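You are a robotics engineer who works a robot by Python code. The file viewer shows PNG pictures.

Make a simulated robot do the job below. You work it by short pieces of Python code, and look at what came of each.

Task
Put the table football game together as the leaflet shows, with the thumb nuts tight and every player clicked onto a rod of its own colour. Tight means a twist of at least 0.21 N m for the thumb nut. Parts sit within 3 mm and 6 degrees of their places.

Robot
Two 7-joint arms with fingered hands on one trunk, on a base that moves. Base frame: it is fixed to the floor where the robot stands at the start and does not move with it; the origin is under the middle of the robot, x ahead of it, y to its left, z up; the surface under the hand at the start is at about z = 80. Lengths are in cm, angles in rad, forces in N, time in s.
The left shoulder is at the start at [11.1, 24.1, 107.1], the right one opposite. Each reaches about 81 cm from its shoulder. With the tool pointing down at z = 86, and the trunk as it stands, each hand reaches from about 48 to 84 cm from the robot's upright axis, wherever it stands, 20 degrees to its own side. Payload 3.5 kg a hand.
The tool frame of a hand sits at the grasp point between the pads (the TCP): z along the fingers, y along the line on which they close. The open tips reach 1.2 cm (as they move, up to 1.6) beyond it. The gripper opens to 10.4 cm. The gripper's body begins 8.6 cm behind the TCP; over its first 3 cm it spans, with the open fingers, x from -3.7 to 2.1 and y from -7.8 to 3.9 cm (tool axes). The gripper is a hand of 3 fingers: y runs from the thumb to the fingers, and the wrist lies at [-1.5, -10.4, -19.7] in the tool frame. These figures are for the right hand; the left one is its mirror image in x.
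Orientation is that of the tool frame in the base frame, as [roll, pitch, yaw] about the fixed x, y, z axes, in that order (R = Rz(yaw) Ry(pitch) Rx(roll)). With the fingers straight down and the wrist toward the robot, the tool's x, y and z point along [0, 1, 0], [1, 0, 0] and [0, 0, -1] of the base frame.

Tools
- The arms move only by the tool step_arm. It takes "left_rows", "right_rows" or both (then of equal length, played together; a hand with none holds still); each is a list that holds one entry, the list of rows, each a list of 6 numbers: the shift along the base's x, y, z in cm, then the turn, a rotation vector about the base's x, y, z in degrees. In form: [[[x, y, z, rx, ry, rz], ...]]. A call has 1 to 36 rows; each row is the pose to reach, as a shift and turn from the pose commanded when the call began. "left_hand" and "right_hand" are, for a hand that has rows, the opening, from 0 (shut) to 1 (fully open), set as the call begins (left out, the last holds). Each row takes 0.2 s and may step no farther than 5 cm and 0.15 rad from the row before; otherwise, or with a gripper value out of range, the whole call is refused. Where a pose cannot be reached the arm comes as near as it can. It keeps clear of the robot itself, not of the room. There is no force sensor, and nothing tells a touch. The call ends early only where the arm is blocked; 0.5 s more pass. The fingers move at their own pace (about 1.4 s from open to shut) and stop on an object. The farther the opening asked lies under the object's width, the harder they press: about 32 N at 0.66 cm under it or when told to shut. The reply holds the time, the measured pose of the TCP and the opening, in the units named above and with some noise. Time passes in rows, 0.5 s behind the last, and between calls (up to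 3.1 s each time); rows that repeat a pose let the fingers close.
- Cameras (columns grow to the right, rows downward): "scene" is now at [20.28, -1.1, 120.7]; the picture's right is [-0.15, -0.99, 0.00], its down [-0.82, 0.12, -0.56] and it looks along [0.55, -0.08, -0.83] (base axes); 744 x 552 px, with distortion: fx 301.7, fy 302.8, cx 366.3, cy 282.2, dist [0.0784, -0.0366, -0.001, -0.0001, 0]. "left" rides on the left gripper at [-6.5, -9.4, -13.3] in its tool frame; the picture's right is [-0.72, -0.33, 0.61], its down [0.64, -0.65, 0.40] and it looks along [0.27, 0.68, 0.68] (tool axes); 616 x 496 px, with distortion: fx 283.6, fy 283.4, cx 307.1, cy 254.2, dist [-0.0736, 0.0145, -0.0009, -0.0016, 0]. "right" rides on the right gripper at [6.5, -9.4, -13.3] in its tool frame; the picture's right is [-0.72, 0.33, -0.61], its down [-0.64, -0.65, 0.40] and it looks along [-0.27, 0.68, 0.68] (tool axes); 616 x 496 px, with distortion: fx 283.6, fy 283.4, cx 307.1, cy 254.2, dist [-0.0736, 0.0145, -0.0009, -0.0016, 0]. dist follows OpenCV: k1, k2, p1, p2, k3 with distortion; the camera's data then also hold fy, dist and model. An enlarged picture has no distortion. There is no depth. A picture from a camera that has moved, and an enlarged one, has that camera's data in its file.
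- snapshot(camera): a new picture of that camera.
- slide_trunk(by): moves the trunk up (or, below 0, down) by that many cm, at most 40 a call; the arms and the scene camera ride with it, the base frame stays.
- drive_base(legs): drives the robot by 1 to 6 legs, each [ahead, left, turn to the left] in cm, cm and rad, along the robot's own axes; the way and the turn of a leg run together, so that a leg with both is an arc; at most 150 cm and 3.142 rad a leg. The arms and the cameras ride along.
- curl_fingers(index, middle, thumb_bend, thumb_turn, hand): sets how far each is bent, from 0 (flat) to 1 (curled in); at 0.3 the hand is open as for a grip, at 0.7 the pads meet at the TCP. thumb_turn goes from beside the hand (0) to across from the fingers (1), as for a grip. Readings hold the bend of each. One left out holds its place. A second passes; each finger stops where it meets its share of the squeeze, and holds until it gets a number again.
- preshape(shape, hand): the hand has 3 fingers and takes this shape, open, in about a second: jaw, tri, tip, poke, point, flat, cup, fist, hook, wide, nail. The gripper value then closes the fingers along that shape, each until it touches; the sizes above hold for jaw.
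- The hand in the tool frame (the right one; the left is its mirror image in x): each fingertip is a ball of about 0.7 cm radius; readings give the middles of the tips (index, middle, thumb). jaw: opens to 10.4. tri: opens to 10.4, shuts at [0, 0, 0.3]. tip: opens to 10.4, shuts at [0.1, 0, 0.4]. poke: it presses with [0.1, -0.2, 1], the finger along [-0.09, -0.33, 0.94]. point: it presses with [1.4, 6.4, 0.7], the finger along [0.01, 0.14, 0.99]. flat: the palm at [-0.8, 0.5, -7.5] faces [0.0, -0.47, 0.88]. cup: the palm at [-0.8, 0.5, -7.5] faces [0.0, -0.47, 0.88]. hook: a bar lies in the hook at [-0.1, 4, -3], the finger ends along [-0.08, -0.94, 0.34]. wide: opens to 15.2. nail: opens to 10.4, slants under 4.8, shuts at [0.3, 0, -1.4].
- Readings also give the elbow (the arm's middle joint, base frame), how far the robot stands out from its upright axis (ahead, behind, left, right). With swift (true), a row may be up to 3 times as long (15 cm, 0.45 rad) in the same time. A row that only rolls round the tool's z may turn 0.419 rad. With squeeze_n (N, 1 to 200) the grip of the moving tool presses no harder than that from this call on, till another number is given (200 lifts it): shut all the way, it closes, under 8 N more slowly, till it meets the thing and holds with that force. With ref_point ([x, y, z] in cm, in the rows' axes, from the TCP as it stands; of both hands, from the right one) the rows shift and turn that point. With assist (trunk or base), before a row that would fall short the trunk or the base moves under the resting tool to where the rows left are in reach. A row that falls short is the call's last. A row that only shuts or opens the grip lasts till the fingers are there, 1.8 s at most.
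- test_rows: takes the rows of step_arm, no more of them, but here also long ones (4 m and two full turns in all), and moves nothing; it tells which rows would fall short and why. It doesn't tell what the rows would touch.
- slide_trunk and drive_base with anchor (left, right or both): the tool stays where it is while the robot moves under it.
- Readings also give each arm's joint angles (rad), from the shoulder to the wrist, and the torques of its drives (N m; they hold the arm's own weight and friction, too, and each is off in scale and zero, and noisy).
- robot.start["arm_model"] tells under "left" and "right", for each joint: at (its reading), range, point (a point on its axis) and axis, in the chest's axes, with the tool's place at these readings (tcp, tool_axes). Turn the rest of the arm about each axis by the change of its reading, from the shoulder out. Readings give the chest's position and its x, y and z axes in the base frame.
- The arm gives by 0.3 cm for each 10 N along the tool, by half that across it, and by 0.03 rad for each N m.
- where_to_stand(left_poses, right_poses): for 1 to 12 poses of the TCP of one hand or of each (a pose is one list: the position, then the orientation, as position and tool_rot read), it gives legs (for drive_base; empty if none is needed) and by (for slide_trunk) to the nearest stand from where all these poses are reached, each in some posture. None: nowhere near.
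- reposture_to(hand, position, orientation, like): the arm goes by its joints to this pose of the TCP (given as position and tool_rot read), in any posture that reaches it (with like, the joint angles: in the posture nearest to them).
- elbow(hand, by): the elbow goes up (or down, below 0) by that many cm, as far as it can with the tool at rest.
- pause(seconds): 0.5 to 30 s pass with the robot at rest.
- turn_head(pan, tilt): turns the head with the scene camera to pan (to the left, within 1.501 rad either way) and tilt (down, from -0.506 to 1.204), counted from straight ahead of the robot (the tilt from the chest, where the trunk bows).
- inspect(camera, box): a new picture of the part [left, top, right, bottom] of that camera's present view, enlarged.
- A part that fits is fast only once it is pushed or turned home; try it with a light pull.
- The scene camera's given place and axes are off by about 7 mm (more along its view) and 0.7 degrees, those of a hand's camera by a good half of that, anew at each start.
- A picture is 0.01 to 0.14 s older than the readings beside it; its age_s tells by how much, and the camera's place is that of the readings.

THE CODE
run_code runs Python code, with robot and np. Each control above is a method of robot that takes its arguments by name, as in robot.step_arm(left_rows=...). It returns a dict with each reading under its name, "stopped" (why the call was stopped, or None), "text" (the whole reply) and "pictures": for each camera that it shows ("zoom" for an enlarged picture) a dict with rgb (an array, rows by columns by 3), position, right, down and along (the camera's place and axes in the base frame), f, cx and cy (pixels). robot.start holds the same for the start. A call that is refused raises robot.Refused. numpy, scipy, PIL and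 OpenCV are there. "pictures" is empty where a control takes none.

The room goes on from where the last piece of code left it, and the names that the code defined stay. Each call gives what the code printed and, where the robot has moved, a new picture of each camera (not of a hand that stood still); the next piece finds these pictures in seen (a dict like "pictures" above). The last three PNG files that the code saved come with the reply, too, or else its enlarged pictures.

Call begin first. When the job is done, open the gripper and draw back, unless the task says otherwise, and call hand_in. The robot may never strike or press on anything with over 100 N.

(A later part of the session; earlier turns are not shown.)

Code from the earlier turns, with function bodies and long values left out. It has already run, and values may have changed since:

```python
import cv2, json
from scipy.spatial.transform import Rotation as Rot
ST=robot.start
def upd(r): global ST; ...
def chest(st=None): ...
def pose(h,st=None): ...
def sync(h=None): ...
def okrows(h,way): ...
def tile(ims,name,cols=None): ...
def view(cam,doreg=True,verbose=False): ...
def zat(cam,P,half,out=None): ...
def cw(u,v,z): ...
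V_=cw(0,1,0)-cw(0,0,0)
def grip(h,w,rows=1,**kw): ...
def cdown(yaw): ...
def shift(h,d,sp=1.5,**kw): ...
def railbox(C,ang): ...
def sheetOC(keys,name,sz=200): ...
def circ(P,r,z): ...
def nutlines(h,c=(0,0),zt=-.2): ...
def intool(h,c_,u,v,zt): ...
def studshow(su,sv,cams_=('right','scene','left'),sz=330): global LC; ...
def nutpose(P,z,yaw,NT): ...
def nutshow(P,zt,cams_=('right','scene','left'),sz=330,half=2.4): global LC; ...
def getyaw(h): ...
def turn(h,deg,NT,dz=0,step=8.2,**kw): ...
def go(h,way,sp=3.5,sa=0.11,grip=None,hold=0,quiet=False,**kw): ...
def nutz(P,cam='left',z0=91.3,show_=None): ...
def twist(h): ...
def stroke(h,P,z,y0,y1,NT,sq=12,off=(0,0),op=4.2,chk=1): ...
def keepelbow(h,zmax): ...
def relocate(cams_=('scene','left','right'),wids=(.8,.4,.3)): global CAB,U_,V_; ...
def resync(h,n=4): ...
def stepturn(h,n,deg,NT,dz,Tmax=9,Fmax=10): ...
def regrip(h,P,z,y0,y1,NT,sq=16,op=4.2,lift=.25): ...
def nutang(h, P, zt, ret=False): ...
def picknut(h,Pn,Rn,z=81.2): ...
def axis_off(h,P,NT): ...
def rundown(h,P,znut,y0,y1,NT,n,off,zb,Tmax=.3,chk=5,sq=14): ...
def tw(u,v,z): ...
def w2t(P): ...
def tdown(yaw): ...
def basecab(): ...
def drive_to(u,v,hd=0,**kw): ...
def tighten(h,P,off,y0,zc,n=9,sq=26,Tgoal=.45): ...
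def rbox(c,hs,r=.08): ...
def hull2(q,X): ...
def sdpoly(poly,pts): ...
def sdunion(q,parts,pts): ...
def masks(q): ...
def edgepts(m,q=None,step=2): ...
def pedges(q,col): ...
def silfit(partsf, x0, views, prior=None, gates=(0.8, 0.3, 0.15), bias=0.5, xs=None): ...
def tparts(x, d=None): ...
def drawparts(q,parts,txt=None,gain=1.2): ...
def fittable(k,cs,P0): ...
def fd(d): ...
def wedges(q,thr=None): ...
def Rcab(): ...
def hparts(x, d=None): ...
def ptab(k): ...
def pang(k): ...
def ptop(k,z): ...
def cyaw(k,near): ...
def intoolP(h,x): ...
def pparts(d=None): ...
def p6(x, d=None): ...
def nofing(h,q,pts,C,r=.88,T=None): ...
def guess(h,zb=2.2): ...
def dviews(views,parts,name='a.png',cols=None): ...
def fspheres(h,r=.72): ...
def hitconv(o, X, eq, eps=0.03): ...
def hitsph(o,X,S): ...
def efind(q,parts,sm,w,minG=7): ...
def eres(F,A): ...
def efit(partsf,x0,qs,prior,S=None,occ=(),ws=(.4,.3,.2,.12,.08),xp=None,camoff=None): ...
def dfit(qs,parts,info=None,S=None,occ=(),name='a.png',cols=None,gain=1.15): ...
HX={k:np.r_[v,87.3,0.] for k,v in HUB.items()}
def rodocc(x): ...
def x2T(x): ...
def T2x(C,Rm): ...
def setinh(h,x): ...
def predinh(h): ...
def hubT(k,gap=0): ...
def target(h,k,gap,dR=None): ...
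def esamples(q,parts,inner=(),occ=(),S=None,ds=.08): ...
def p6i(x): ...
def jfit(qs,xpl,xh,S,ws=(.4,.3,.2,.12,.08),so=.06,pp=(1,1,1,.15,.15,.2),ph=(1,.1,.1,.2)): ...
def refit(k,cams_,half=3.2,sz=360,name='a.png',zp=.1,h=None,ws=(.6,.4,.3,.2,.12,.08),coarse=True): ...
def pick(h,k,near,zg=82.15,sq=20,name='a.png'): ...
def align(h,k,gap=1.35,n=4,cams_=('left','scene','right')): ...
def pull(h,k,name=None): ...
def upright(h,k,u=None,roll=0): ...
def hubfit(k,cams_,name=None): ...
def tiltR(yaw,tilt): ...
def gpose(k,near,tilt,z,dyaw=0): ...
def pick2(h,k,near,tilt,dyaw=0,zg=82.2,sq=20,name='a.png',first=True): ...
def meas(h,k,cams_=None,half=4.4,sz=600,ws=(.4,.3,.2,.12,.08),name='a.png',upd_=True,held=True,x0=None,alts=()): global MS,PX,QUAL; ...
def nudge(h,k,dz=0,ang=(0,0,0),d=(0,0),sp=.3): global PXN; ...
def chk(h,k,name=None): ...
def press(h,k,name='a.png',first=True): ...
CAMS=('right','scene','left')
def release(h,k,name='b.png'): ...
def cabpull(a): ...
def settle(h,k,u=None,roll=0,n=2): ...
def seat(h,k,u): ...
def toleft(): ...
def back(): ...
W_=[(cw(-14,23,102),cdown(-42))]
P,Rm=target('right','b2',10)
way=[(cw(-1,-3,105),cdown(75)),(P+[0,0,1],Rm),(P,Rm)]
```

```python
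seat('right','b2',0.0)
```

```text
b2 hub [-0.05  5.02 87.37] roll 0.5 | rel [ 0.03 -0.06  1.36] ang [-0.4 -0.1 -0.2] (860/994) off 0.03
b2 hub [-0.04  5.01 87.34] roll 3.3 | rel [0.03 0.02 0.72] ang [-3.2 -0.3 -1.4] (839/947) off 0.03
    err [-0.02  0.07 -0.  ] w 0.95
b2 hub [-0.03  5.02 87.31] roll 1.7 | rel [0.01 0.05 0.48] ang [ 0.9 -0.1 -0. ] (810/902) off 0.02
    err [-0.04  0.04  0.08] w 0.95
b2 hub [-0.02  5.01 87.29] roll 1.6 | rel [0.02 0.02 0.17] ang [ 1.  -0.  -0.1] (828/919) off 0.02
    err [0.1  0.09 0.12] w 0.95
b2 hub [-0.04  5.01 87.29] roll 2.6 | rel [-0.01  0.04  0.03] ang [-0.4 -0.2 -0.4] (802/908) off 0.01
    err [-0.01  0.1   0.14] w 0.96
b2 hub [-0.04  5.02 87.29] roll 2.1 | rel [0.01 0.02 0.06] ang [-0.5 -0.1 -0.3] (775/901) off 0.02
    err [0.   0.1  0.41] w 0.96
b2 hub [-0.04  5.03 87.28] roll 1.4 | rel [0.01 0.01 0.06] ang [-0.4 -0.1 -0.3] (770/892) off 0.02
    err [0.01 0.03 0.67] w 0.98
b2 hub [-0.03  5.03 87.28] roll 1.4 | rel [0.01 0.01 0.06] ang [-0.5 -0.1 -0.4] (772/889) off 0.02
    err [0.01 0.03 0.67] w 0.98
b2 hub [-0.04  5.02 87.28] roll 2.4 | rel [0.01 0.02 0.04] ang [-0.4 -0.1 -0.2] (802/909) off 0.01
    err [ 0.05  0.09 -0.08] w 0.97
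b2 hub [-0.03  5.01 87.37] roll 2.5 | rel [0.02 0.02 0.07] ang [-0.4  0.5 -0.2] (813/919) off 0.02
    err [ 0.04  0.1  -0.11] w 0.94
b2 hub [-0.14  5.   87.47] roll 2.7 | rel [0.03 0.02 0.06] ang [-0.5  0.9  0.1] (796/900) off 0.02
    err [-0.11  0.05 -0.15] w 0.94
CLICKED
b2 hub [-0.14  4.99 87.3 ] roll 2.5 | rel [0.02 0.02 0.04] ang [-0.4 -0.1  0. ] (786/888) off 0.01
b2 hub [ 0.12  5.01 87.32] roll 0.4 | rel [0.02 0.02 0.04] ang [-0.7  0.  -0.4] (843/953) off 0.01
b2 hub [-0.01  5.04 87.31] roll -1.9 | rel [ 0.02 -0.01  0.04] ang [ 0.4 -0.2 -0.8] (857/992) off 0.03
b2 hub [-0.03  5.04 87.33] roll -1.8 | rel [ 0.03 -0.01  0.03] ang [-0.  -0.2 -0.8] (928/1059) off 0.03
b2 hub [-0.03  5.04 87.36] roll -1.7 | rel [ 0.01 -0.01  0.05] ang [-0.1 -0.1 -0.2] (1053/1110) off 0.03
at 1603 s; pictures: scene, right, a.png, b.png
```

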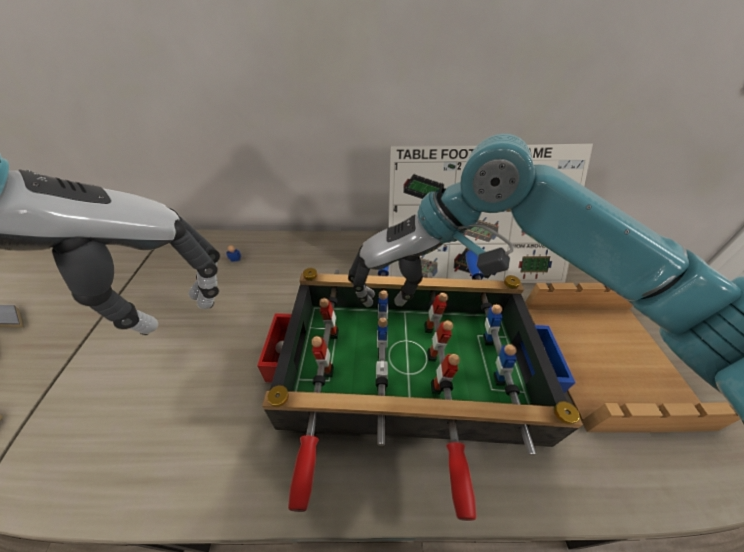

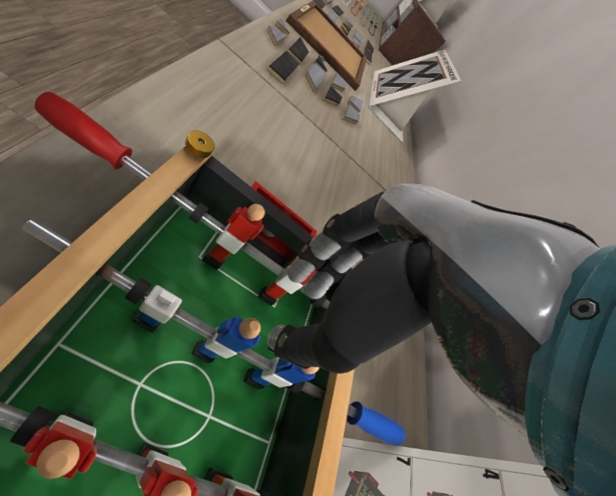

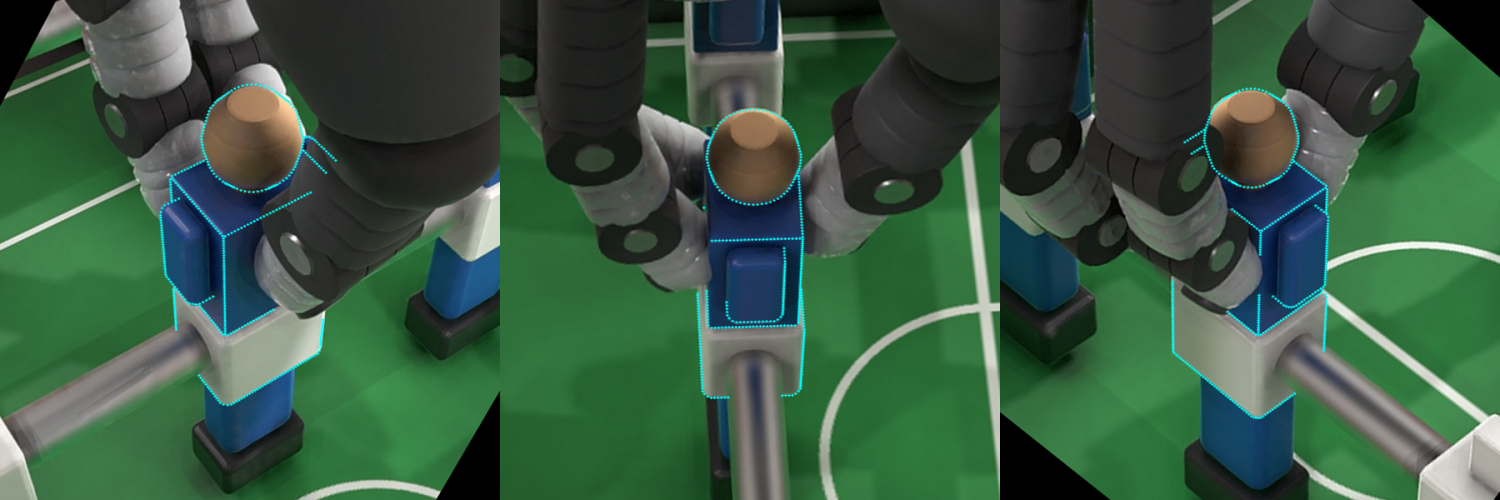

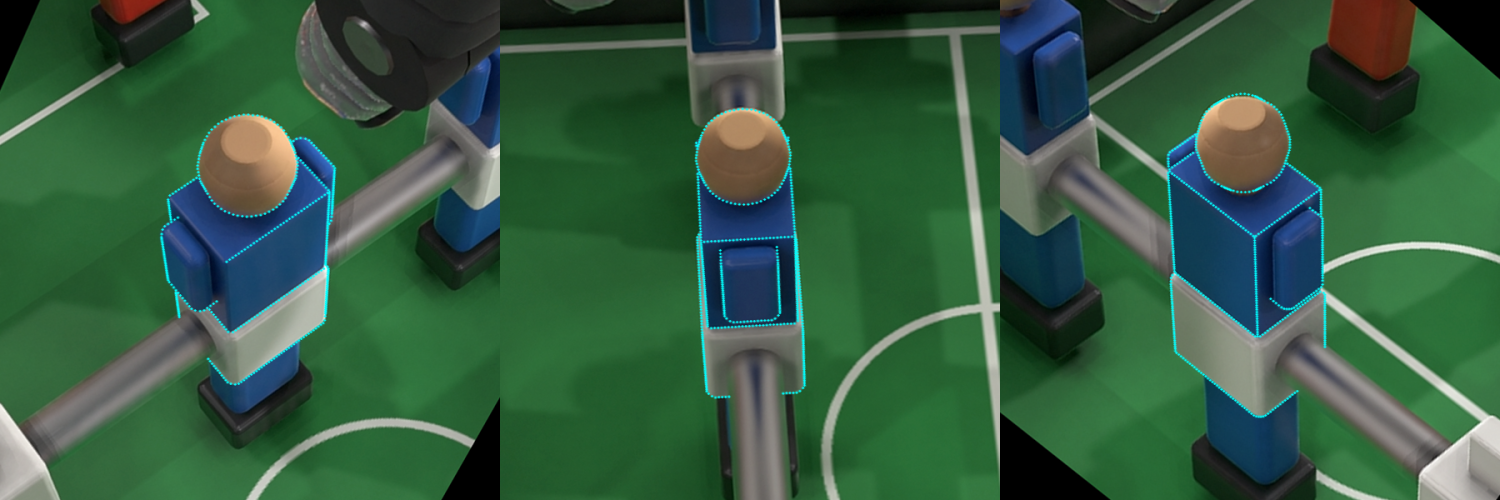

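```python
go('right',[(cw(0,4,104),cdown(80)),(cw(-2,-8,110),cdown(50))])
toleft()
yw=cyaw('B2',14)
way=[(tw(20,44,100),tdown(30)),(ptop('B2',96),tdown(yw)),(ptop('B2',90),tdown(yw))]
assert okrows('right',way)
go('right',way);resync('right');print('elbow',w2t(ST['right_elbow']))
refit('B2',['right'],h='right',name='a.png')
```

```text
right at [ -1.92  -8.04 109.93] err [ 0.08 -0.03 -0.07] [ 0.22  0.27 -0.34] w 3.23
base None (array([-47.12,  39.06]), -1.0) chest [-41.29  38.85 117.74]
base None (array([-46.6 ,  38.62]), 37.3) chest [-42.51  42.23 117.84]
[-40.07  43.97 109.3 ] [array([-29.66,  75.3 , 101.75]), array([ -1.7 ,  53.71, 101.66])]
right at [27.57 42.97 89.94] err [ 0.25 -0.02 -0.06] [-0.14  0.35  0.22] w 3.23
resync [ 0.16  0.11 -0.03] [0.07 0.07 0.06] [-0.13  0.36  0.25]
elbow [  3.49  15.93 101.55]
B2 [28.73 41.42 80.  ] dz 0.06 wide -78.9 244 258
at 1619 s; pictures: scene, right, left, a.png
```

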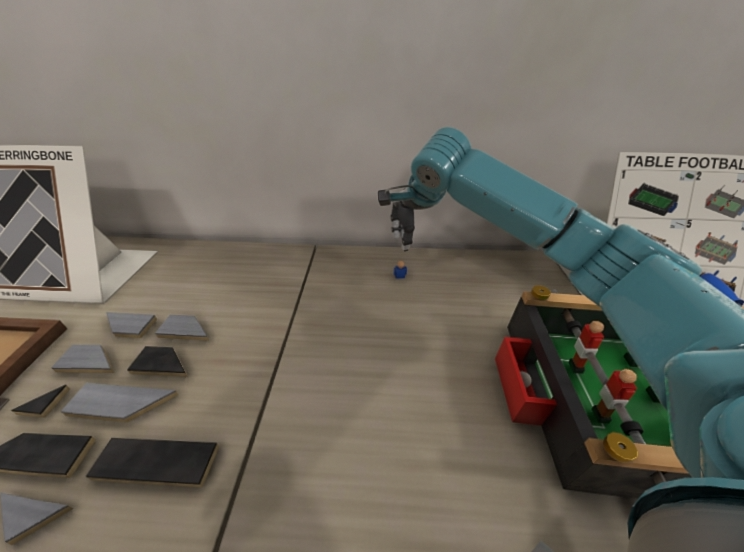

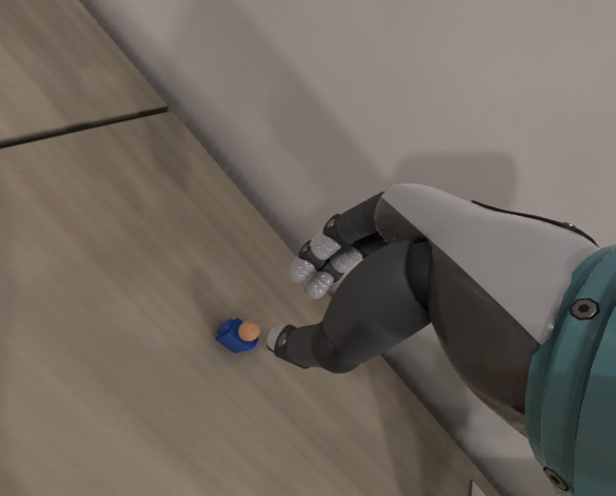

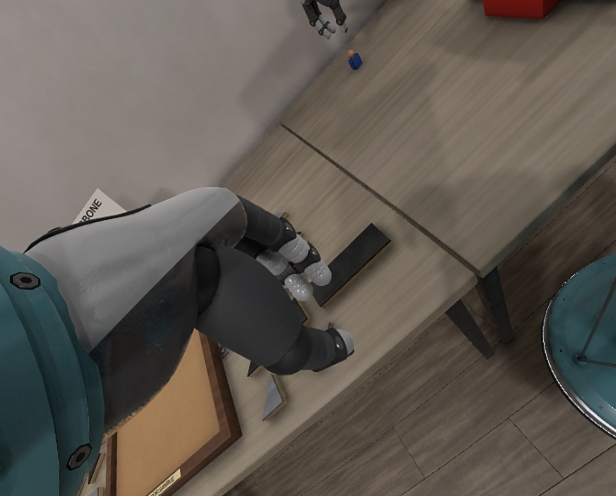

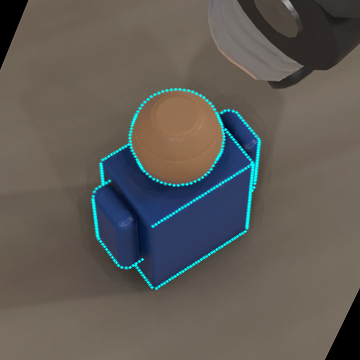

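```python
r=upd(robot.elbow(hand='right',by=12));print('elbow',w2t(ST['right_elbow']))
assert w2t(ST['right_elbow'])[2]>107
assert refit('B2',['right'],h='right',name=None)>.7
go('right',gpose('B2',12,0,86.3),sp=2);print('elbow',w2t(ST['right_elbow']))
assert w2t(ST['right_elbow'])[2]>105
assert refit('B2',['right'],h='right',name=None,zp=.15)>.6
pick2('right','B2',12,0,first=False);print('elbow',w2t(ST['right_elbow']))
go('right',[(tw(24,42,101),tdown(30)),(tw(0,52,102),tdown(85))]);print('elbow',w2t(ST['right_elbow']))
back()
```

```text
elbow [  3.83  14.87 113.61]
B2 [28.72 41.44 80.  ] dz 0.11 wide -78.9 246 258
right at [27.33 43.12 86.36] err [-0.07  0.05  0.06] [-0.17 -0.03 -0.26] w 3.23
elbow [  3.75  14.99 112.28]
B2 [28.59 41.41 80.  ] dz -0.10 wide -78.9 178 191
B2 [28.76 41.4  80.  ] dz 0.05 wide -80.0 265 315
in tool [-0.04  0.18  0.29]
right w 0.9 tips [[0.89, 1.02, 0.41], [-0.81, 0.98, 0.42], [0.01, -1.5, 0.27]] tq [11.54, -2.17, 5.67, -0.7, -0.4, 0.18, 0.08]
right w 0.86 tips [[0.89, 1.02, 0.41], [-0.81, 0.98, 0.42], [0.01, -1.5, 0.27]] tq [11.71, -4.14, 6.2, -1.0, -0.35, 0.19, 0.06]
elbow [  3.39  14.5  113.82]
right at [ -1.89  51.93 101.95] err [-0.   -0.06 -0.05] [-0.1   0.05 -0.27] w 0.86
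elbow [  2.58  14.03 117.65]
base None (array([-46.78,  38.91]), 0.2) chest [-41.36  38.87 117.81]
base None (array([-48.01,   8.26]), 0.2) chest [-42.68   8.13 117.76]
[array([-12.19,  26.67, 110.02]), array([ -2.94,  -9.7 , 110.32])]
at 1638 s; pictures: scene, right, left, a.png
```

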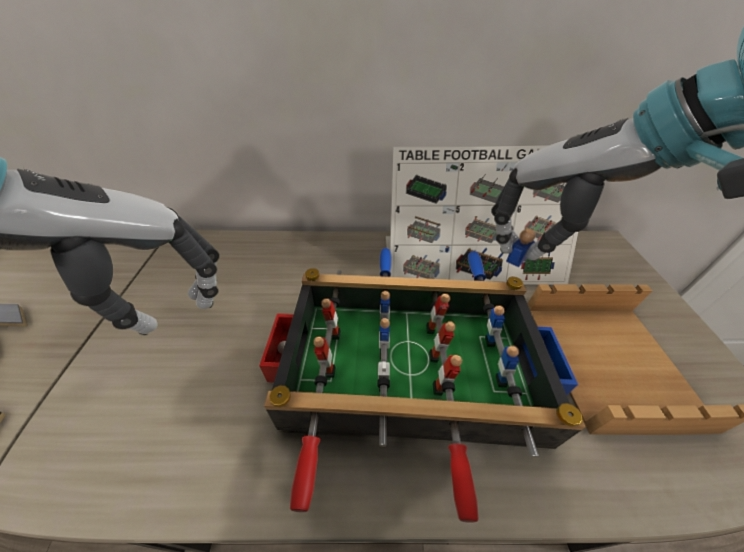

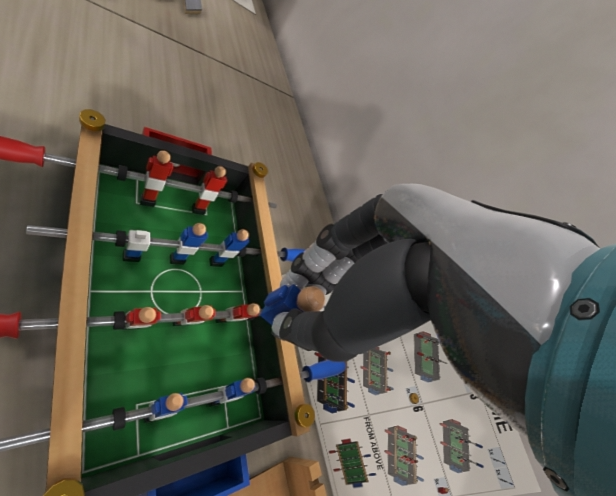

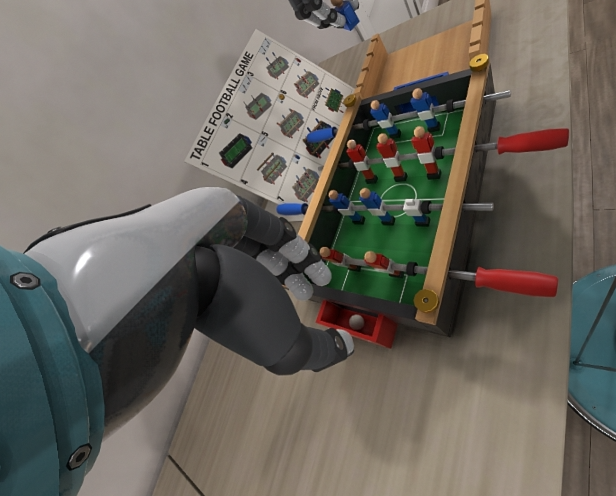

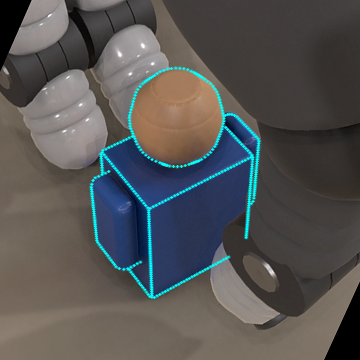

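```python
relocate()
HX['b3']=HX['b2']-[6.2,0,0,0];HX['b3'][2]=87.3
P,Rm=target('right','b3',10)
way=[(cw(-5,-3,105),cdown(75)),(P+[0,0,1],Rm),(P,Rm)]
assert okrows('right',way)
go('right',way);resync('right')
assert hubfit('b3',CAMS,name='a.png')>.6
go('right',target('right','b3',2.6),sp=2)
meas('right','b3',name='b.png',ws=(.6,.4,.3,.2,.12,.08))
```

```text
cab 46.16 -7.02 7.06 n=476 rms 0.058
right at [ -6.33   5.47 100.72] err [-0.08 -0.14  0.14] [0.02 0.18 0.25] w 0.82
resync [-0.03 -0.13 -0.03] [0.04 0.08 0.06] [0.08 0.18 0.02]
b3 [-6.19  5.03 87.31] roll -1.2 428 497
right at [-6.28  5.36 93.31] err [-0.1   0.04  0.11] [ 0.04 -0.23  0.19] w 0.78
b3 hub [-6.22  5.04 87.36] roll -1.5 | rel [-0.01  0.04  2.72] ang [-1.1 -1.6 -2.7] (837/1037) off 0.04
at 1644 s; pictures: scene, right, a.png, b.png
```

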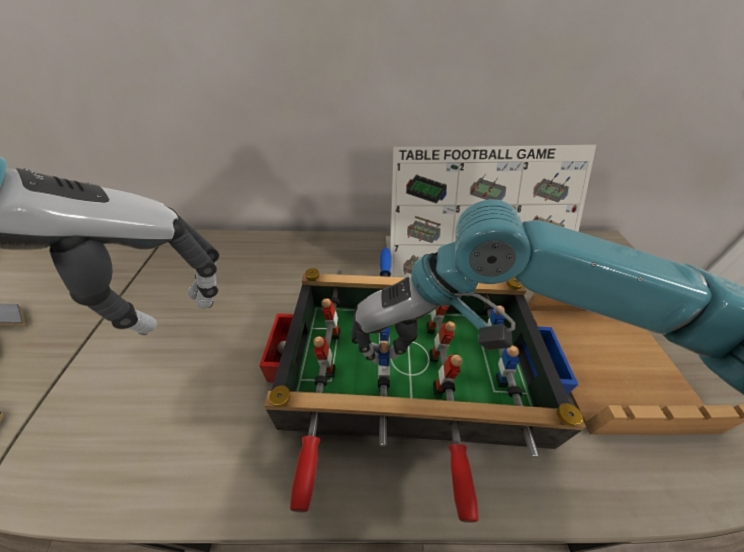

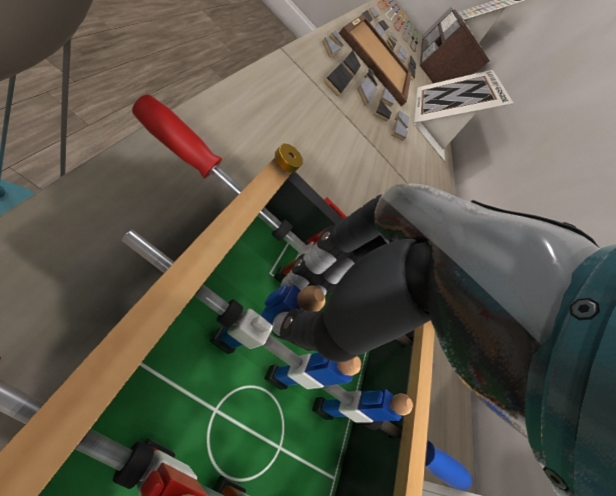

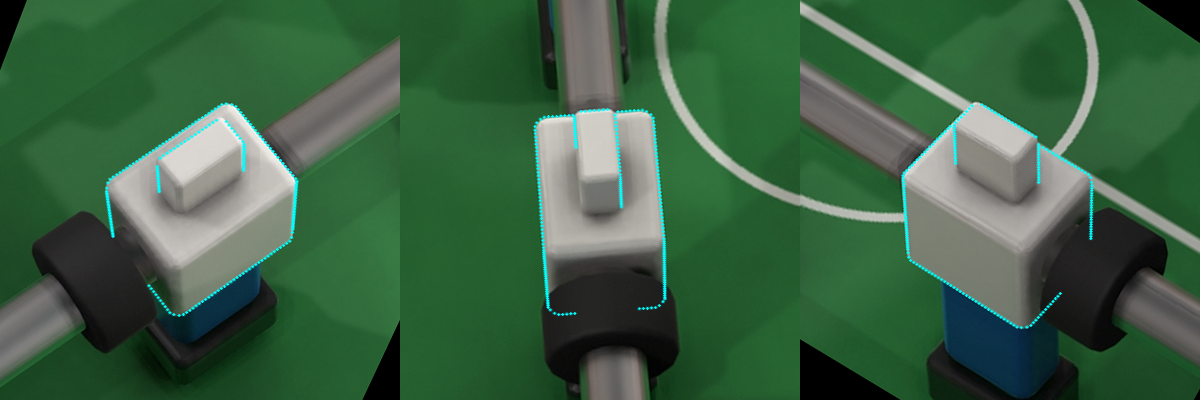

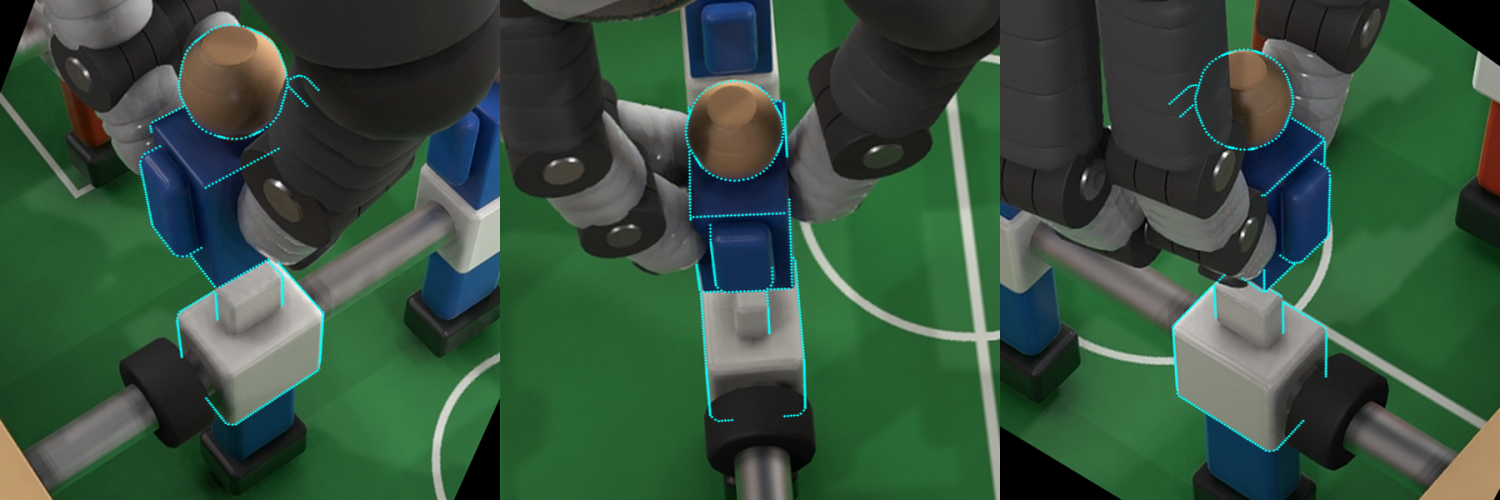

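```python
seat('right','b3',-6.2)
```

```text
b3 hub [-6.22  5.04 87.35] roll -1.8 | rel [ 0.12 -0.09  1.36] ang [-0.   0.1 -0.2] (762/949) off 0.04
b3 hub [-6.21  5.04 87.33] roll -2.0 | rel [-0.15  0.07  1.38] ang [0.2 2.6 3.4] (730/914) off 0.03
b3 hub [-6.21  5.04 87.33] roll -1.7 | rel [-0.05  0.07  1.31] ang [-0.4 -0.7 -0.4] (767/963) off 0.03
b3 hub [-6.14  5.04 87.32] roll -1.0 | rel [0.01 0.02 0.78] ang [-1.2 -0.8 -3.2] (689/850) off 0.03
    err [-0.06  0.18  0.  ] w 0.89
b3 hub [-6.12  5.03 87.31] roll -1.9 | rel [ 0.03 -0.02  0.44] ang [-0.4 -1.  -1.4] (687/847) off 0.02
    err [0.04 0.06 0.  ] w 0.88
b3 hub [-6.08  5.03 87.3 ] roll -1.5 | rel [0.03 0.03 0.21] ang [-0.8 -0.7 -0. ] (656/814) off 0.02
    err [-0.07  0.05  0.  ] w 0.88
b3 hub [-6.09  5.02 87.3 ] roll -2.5 | rel [0.   0.01 0.04] ang [ 0.6 -0.3 -0.1] (666/844) off 0.02
    err [0.06 0.04 0.26] w 0.88
b3 hub [-6.09  5.03 87.29] roll -4.3 | rel [ 0.   -0.02  0.04] ang [ 1.5 -0.3 -0.4] (663/802) off 0.02
    err [0.06 0.1  0.53] w 0.89
b3 hub [-6.08  5.03 87.28] roll -4.3 | rel [ 0.   -0.02  0.04] ang [ 1.5 -0.3 -0.4] (661/801) off 0.02
    err [0.06 0.1  0.53] w 0.89
b3 hub [-6.17  4.98 87.35] roll -4.4 | rel [ 0.   -0.03  0.06] ang [ 1.8  0.1 -0.4] (667/816) off 0.03
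    err [-0.07  0.01 -0.14] w 0.89
b3 hub [-6.16  4.96 87.5 ] roll -2.8 | rel [ 0.01 -0.    0.08] ang [ 0.6  0.7 -0.1] (683/853) off 0.03
    err [-0.06  0.06 -0.12] w 0.87
CLICKED
b3 hub [-6.24  4.97 87.3 ] roll -2.1 | rel [0.   0.02 0.04] ang [ 0.2 -0.3  0.2] (697/869) off 0.02
b3 hub [-6.23  5.   87.29] roll -0.0 | rel [-0.    0.02  0.05] ang [-0.6 -0.2 -0. ] (659/803) off 0.02
b3 hub [-6.16  5.02 87.29] roll 2.0 | rel [0.   0.01 0.05] ang [-0.5 -0.2 -0.4] (668/845) off 0.02
b3 hub [-6.17  5.02 87.29] roll 2.8 | rel [0.   0.02 0.04] ang [-0.4 -0.2  0.3] (757/982) off 0.02
b3 hub [-6.17  5.02 87.33] roll 2.8 | rel [-0.01  0.01  0.07] ang [-0.6 -0.1  0.9] (1001/1076) off 0.03
at 1664 s; pictures: scene, right, a.png, b.png
```

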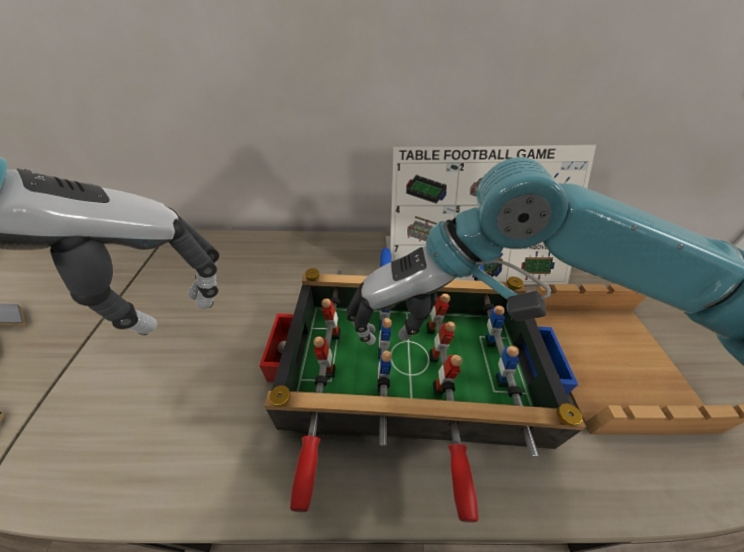

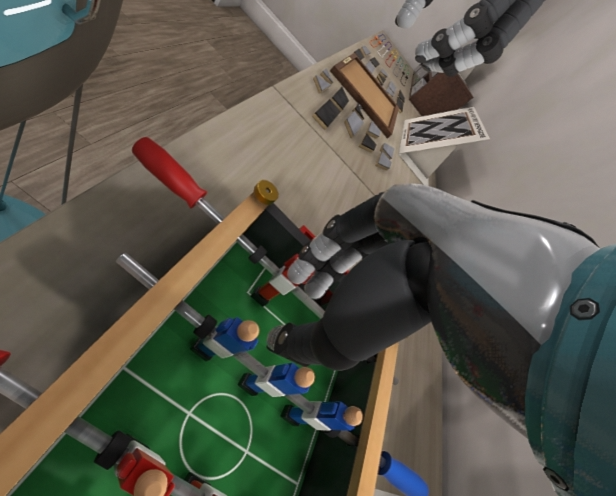

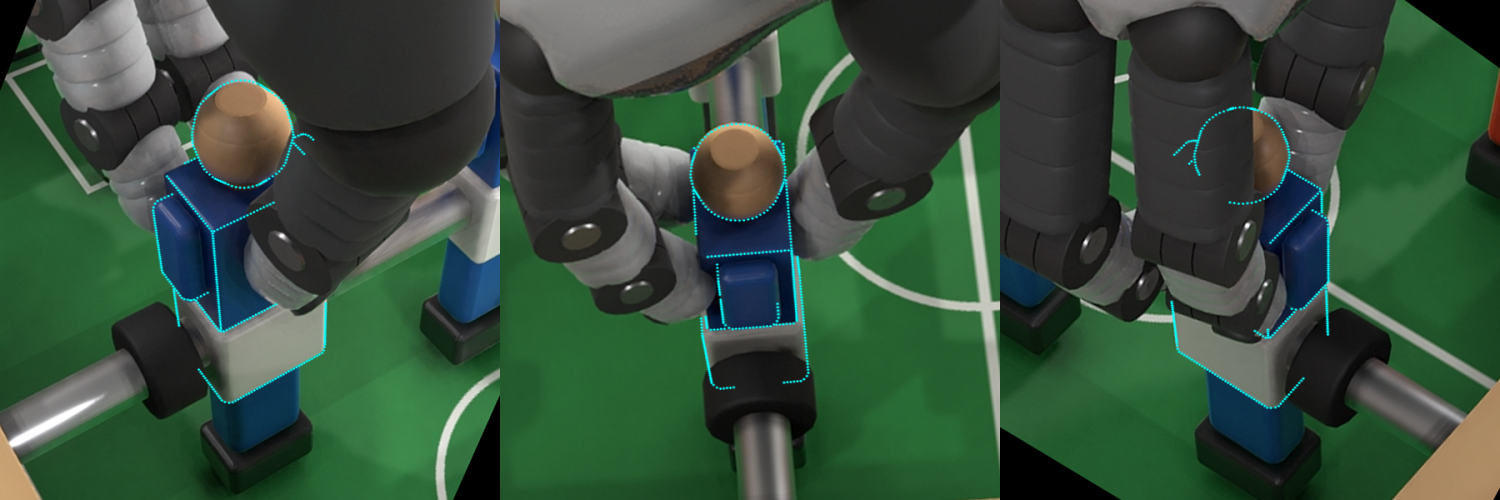

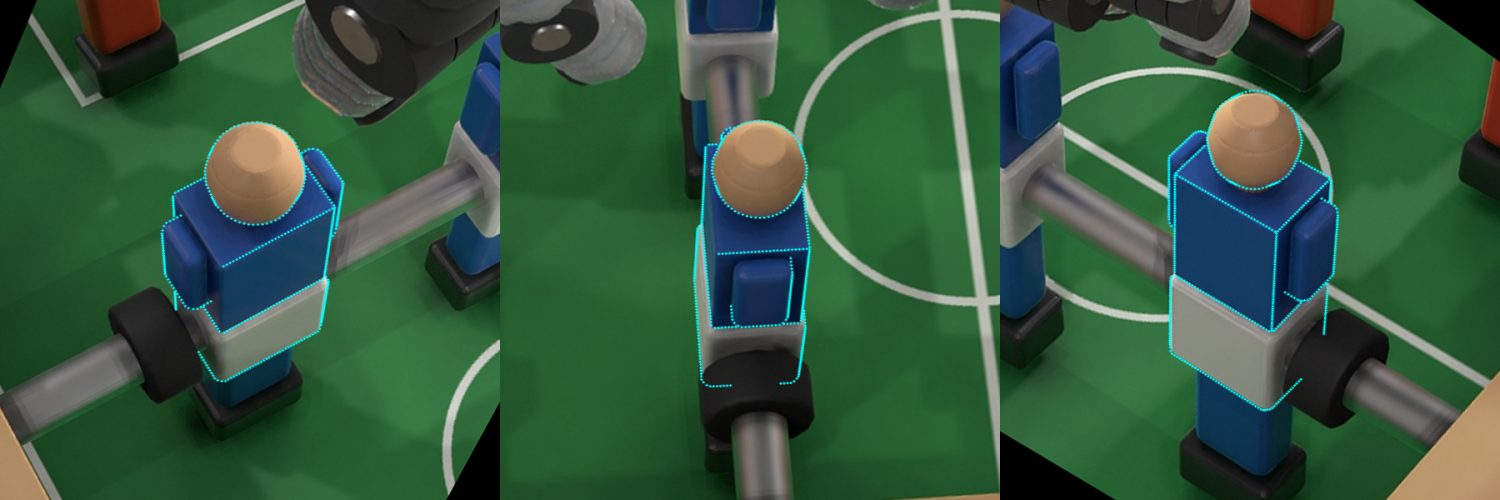

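```python
go('right',[(cw(-6,3,103),cdown(85)),(cw(-6,-22,106),cdown(50))])
relocate()
def survey(keys=None,name='a.png'):
    global PX
    for cam in CAMS:view(cam,True)
    S=np.vstack([fspheres('left'),fspheres('right')]);ims=[]
    for k in keys or ['r1','r2','b1','b2','b3','r3','r4','r5','b4','b5']:
        x0=T2x(*hubT(k));Cc=cw(*HX[k][:3])+[0,0,2];cs=[zat(cam,Cc,4.4,500) for cam in CAMS]
        x,inf=jfit(cs,x0,HX[k],S,ws=(.7,.5,.3,.2,.12,.08));HX[k]=x[6:10];C,Ro=x2T(x[:6]);Ch,Rh=hubT(k)
        print(k,HX[k][:3],'roll %.1f'%np.degrees(HX[k][3]),'rel',Rh.T@(C-Ch),np.degrees(Rot.from_matrix(Rh.T@Ro).as_rotvec()).round(1),inf['n'],inf['n0'])
        ims.append(cv2.resize(dfit([cs[0]],inf['parts'][0],S=S,occ=rodocc(HX[k]),name=None)[0],(300,300),interpolation=cv2.INTER_AREA))
    tile(ims,name,min(5,len(ims)))
HX['r1']=HX['r2']+[8,0,0,0];HX['r3']=HX['r5']+[12.4,0,0,0];HX['r4']=HX['r5']+[6.2,0,0,0];HX['b4']=HX['b5']+[8,0,0,0];HX['b1']=HX['b3']+[12.4,0,0,0];HX['b2']=HX['b3']+[6.2,0,0,0]
survey()
```

```text
right at [ -5.73 -22.07 105.91] err [ 0.28 -0.03 -0.09] [ 0.12 -0.08  0.07] w 2.78
cab 46.20 -7.01 7.11 n=391 rms 0.063
r1 [ 3.77 14.98 87.33] roll -7.4 rel [0.02 0.   0.06] [ 0.  -0.4 -1. ] 1097 1142
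r2 [-4.21 14.95 87.31] roll -7.3 rel [0.01 0.   0.07] [-0.1 -0.2 -0.4] 1063 1107
b1 [ 6.19  5.01 87.33] roll 2.6 rel [ 0.02 -0.    0.05] [-0.4 -0.4 -0.2] 1088 1169
b2 [ 0.01  5.02 87.32] roll 2.6 rel [0.   0.   0.06] [-0.3 -0.1  0. ] 1094 1147
b3 [-6.16  5.02 87.31] roll 2.8 rel [-0.    0.01  0.06] [-0.6 -0.1  1. ] 1025 1107
r3 [ 6.19 -4.99 87.33] roll 7.7 rel [0.01 0.01 0.06] [-0.3 -0.3 -0.1] 1169 1250
r4 [ 0.01 -5.   87.32] roll 7.5 rel [0.   0.   0.06] [-0.2 -0.1  0.9] 1150 1221
r5 [-6.17 -5.02 87.32] roll 7.6 rel [-0.01  0.01  0.07] [-0.2  0.  -0.9] 1110 1205
b4 [  3.99 -15.    87.33] roll -7.2 rel [0.02 0.   0.05] [-0.3 -0.3  0.3] 1171 1257
b5 [ -3.99 -15.01  87.33] roll -7.6 rel [ 0.   -0.01  0.05] [0.1 0.  0. ] 1114 1190
at 1666 s; pictures: scene, right, a.png
```

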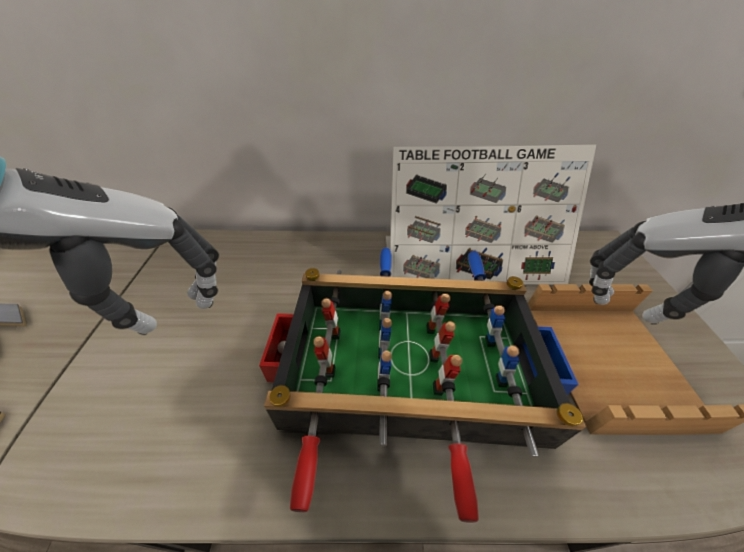

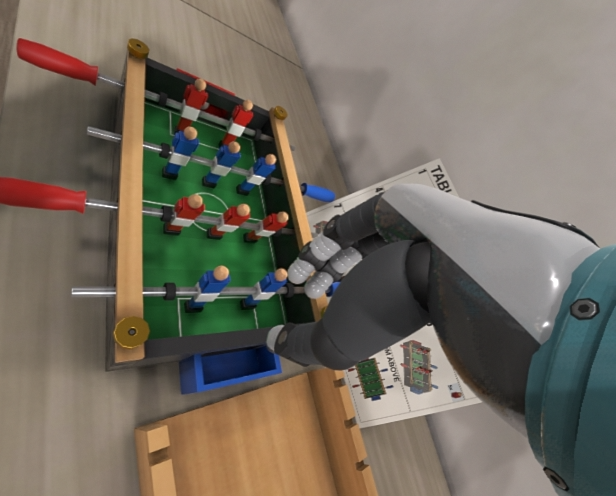

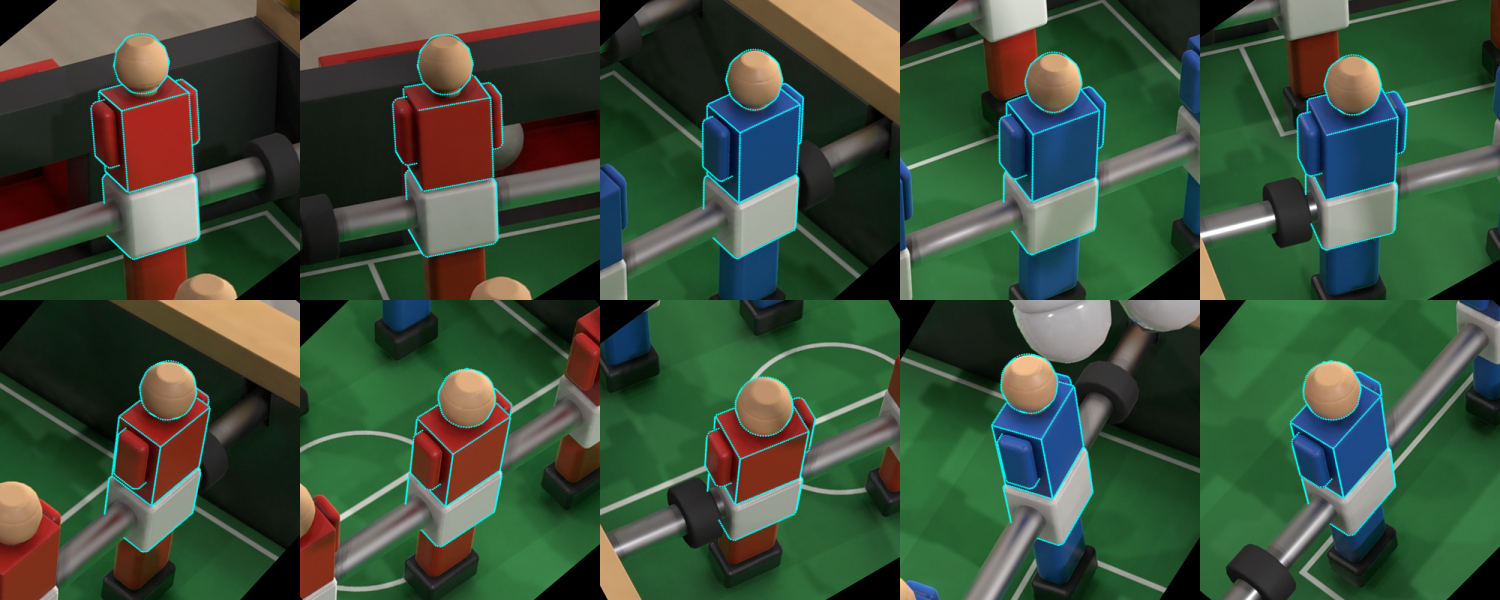

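```python
def straighten(h,k,u,roll=0):
    global PX
    Ch,Rh=hubT(k);Rm=Rh@Rcab().T@cdown(90);P=Ch+Rh[:,2]*2.25+V_*.08
    way=[(P+[0,0,11],cdown(90)),(P+Rh[:,2]*6,Rm)]
    assert okrows(h,way+[(P,Rm)])
    go(h,way,quiet=True);grip(h,3.3,squeeze_n=3)
    meas(h,k,held=False,name=None)
    go(h,(P,Rm),sp=1.2,quiet=True)
    meas(h,k,held=False,name=None)
    grip(h,0,rows=3,squeeze_n=3);grip(h,0,rows=3,squeeze_n=12)
    settle(h,k,u,roll,n=3)
    return release(h,k)
grip('right',3.3,squeeze_n=10)
go('right',(cw(-5,-5,104),cdown(80)))
straighten('right','r2',-4.0)
```

```text
right at [ -5.08  -5.15 104.03] err [-0.06 -0.16  0.03] [-0.21 -0.05 -0.07] w 2.99
r2 hub [-4.23 14.95 87.36] roll -7.3 | rel [0.02 0.01 0.05] ang [ 0.1 -0.3 -0.6] (1032/1072) off 0.03
r2 hub [-4.23 14.96 87.35] roll -7.4 | rel [0.03 0.01 0.04] ang [ 0.2 -0.4 -0.6] (994/1091) off 0.03
r2 hub [-4.2  14.95 87.36] roll -8.7 | rel [0.03 0.01 0.03] ang [ 0.4 -0.3 -0.7] (816/895) off 0.03
r2 hub [-3.92 14.97 87.31] roll -1.0 | rel [0.02 0.01 0.03] ang [ 0.5 -0.2 -1.1] (771/861) off 0.02
r2 hub [-3.95 14.97 87.3 ] roll 0.8 | rel [0.02 0.01 0.03] ang [ 0.4 -0.3 -1. ] (783/887) off 0.02
r2 hub [-3.98 14.98 87.29] roll 0.5 | rel [0.02 0.   0.04] ang [ 0.4 -0.3 -1.2] (766/885) off 0.02
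r2 hub [-3.99 14.97 87.3 ] roll 1.3 | rel [ 0.03 -0.    0.03] ang [ 0.3 -0.1 -1.5] (893/974) off 0.02
r2 hub [-3.99 14.97 87.35] roll 1.4 | rel [ 0.   -0.01  0.06] ang [ 0.2 -0.  -0.7] (1028/1061) off 0.03
at 1683 s; pictures: scene, right, b.png
```

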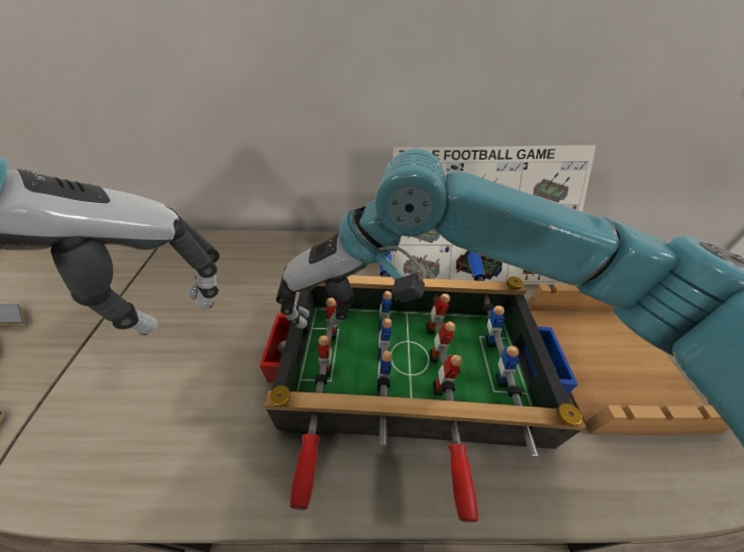

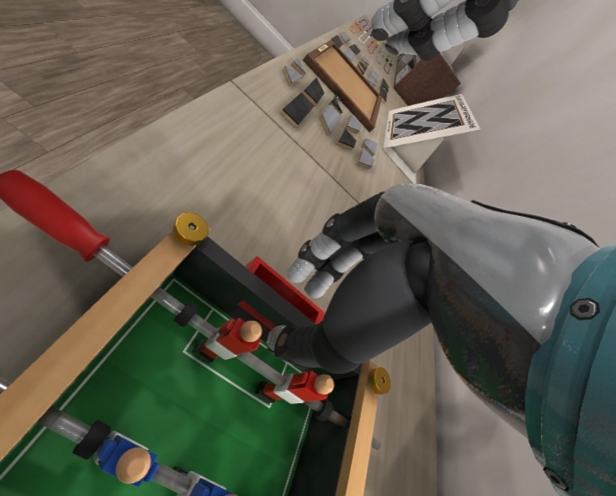

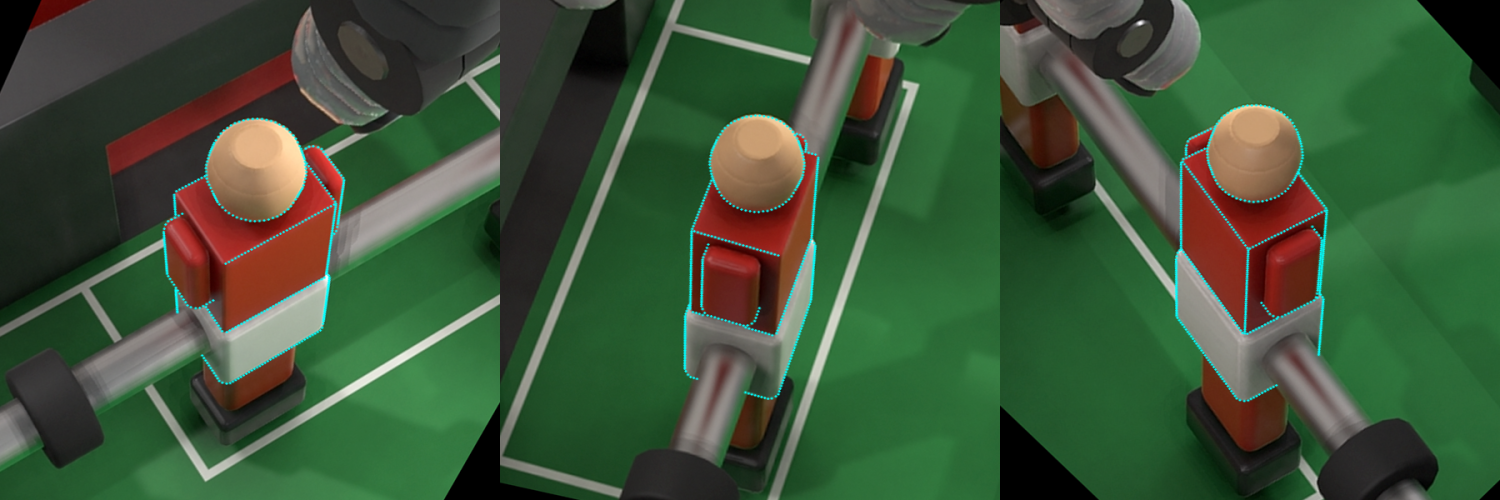

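```python
shift('right',[0,0,4],sp=2,quiet=True)
W_=[(cw(-9,14,104),cdown(-45))]
if okrows('left',W_):
    go('right',(cw(0,-5,102),cdown(90)),quiet=True);go('left',W_)
straighten('right','r4',0.0)
shift('right',[0,0,4],sp=2,quiet=True)
straighten('right','b4',4.0)
```

```text
left at [ -9.3   14.21 103.78] err [-0.32  0.17 -0.22] [ 0.24 -0.07 -0.03] w 3.11
r4 hub [ 0.   -5.01 87.32] roll 7.6 | rel [0.   0.01 0.07] ang [-0.2 -0.1  1.1] (1083/1163) off 0.04
r4 hub [ 0.01 -5.02 87.3 ] roll 7.6 | rel [ 0.03 -0.    0.05] ang [-0.3 -0.3  0.7] (910/1074) off 0.02
r4 hub [ 0.03 -5.04 87.27] roll 7.9 | rel [0.01 0.   0.06] ang [-0.3 -0.2  0.1] (789/888) off 0.02
r4 hub [ 0.07 -5.02 87.29] roll -0.9 | rel [ 0.01 -0.    0.05] ang [ 0.1 -0.1  0.2] (740/836) off 0.01
r4 hub [-0.01 -4.98 87.28] roll 0.1 | rel [0.   0.01 0.05] ang [-0.  -0.2  0.4] (744/867) off 0.01
r4 hub [-0.04 -4.97 87.28] roll 0.8 | rel [0.01 0.01 0.05] ang [ 0.1 -0.2  0.6] (767/883) off 0.01
r4 hub [-0.05 -4.98 87.29] roll 2.3 | rel [0.02 0.   0.05] ang [-0.  -0.2  0.4] (838/986) off 0.01
r4 hub [-0.06 -5.   87.32] roll 7.7 | rel [0.   0.01 0.07] ang [-0.4 -0.2  1.1] (1080/1137) off 0.05
b4 hub [  3.99 -15.    87.34] roll -7.3 | rel [0.01 0.   0.06] ang [-0.2 -0.2  0.7] (1098/1163) off 0.06
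b4 hub [  3.99 -15.01  87.33] roll -7.2 | rel [0.01 0.   0.05] ang [-0.4 -0.2  0.9] (964/1107) off 0.04
b4 hub [  4.02 -15.    87.29] roll -8.0 | rel [-0.01  0.    0.06] ang [-0.6 -0.2  0.6] (772/852) off 0.02
b4 hub [  3.99 -15.04  87.28] roll -0.1 | rel [-0.   -0.    0.07] ang [-0.7 -0.2  0.4] (754/869) off 0.03
b4 hub [  3.99 -15.06  87.27] roll 0.8 | rel [ 0.   -0.01  0.07] ang [-0.6 -0.1  0.6] (811/925) off 0.02
b4 hub [  3.99 -15.06  87.28] roll 1.3 | rel [-0.    0.01  0.06] ang [-0.5  0.   1.1] (831/999) off 0.02
b4 hub [  3.97 -15.04  87.33] roll 1.4 | rel [0.   0.02 0.08] ang [-0.4 -0.2  0.5] (1079/1172) off 0.05
at 1720 s; pictures: scene, right, left, b.png
```

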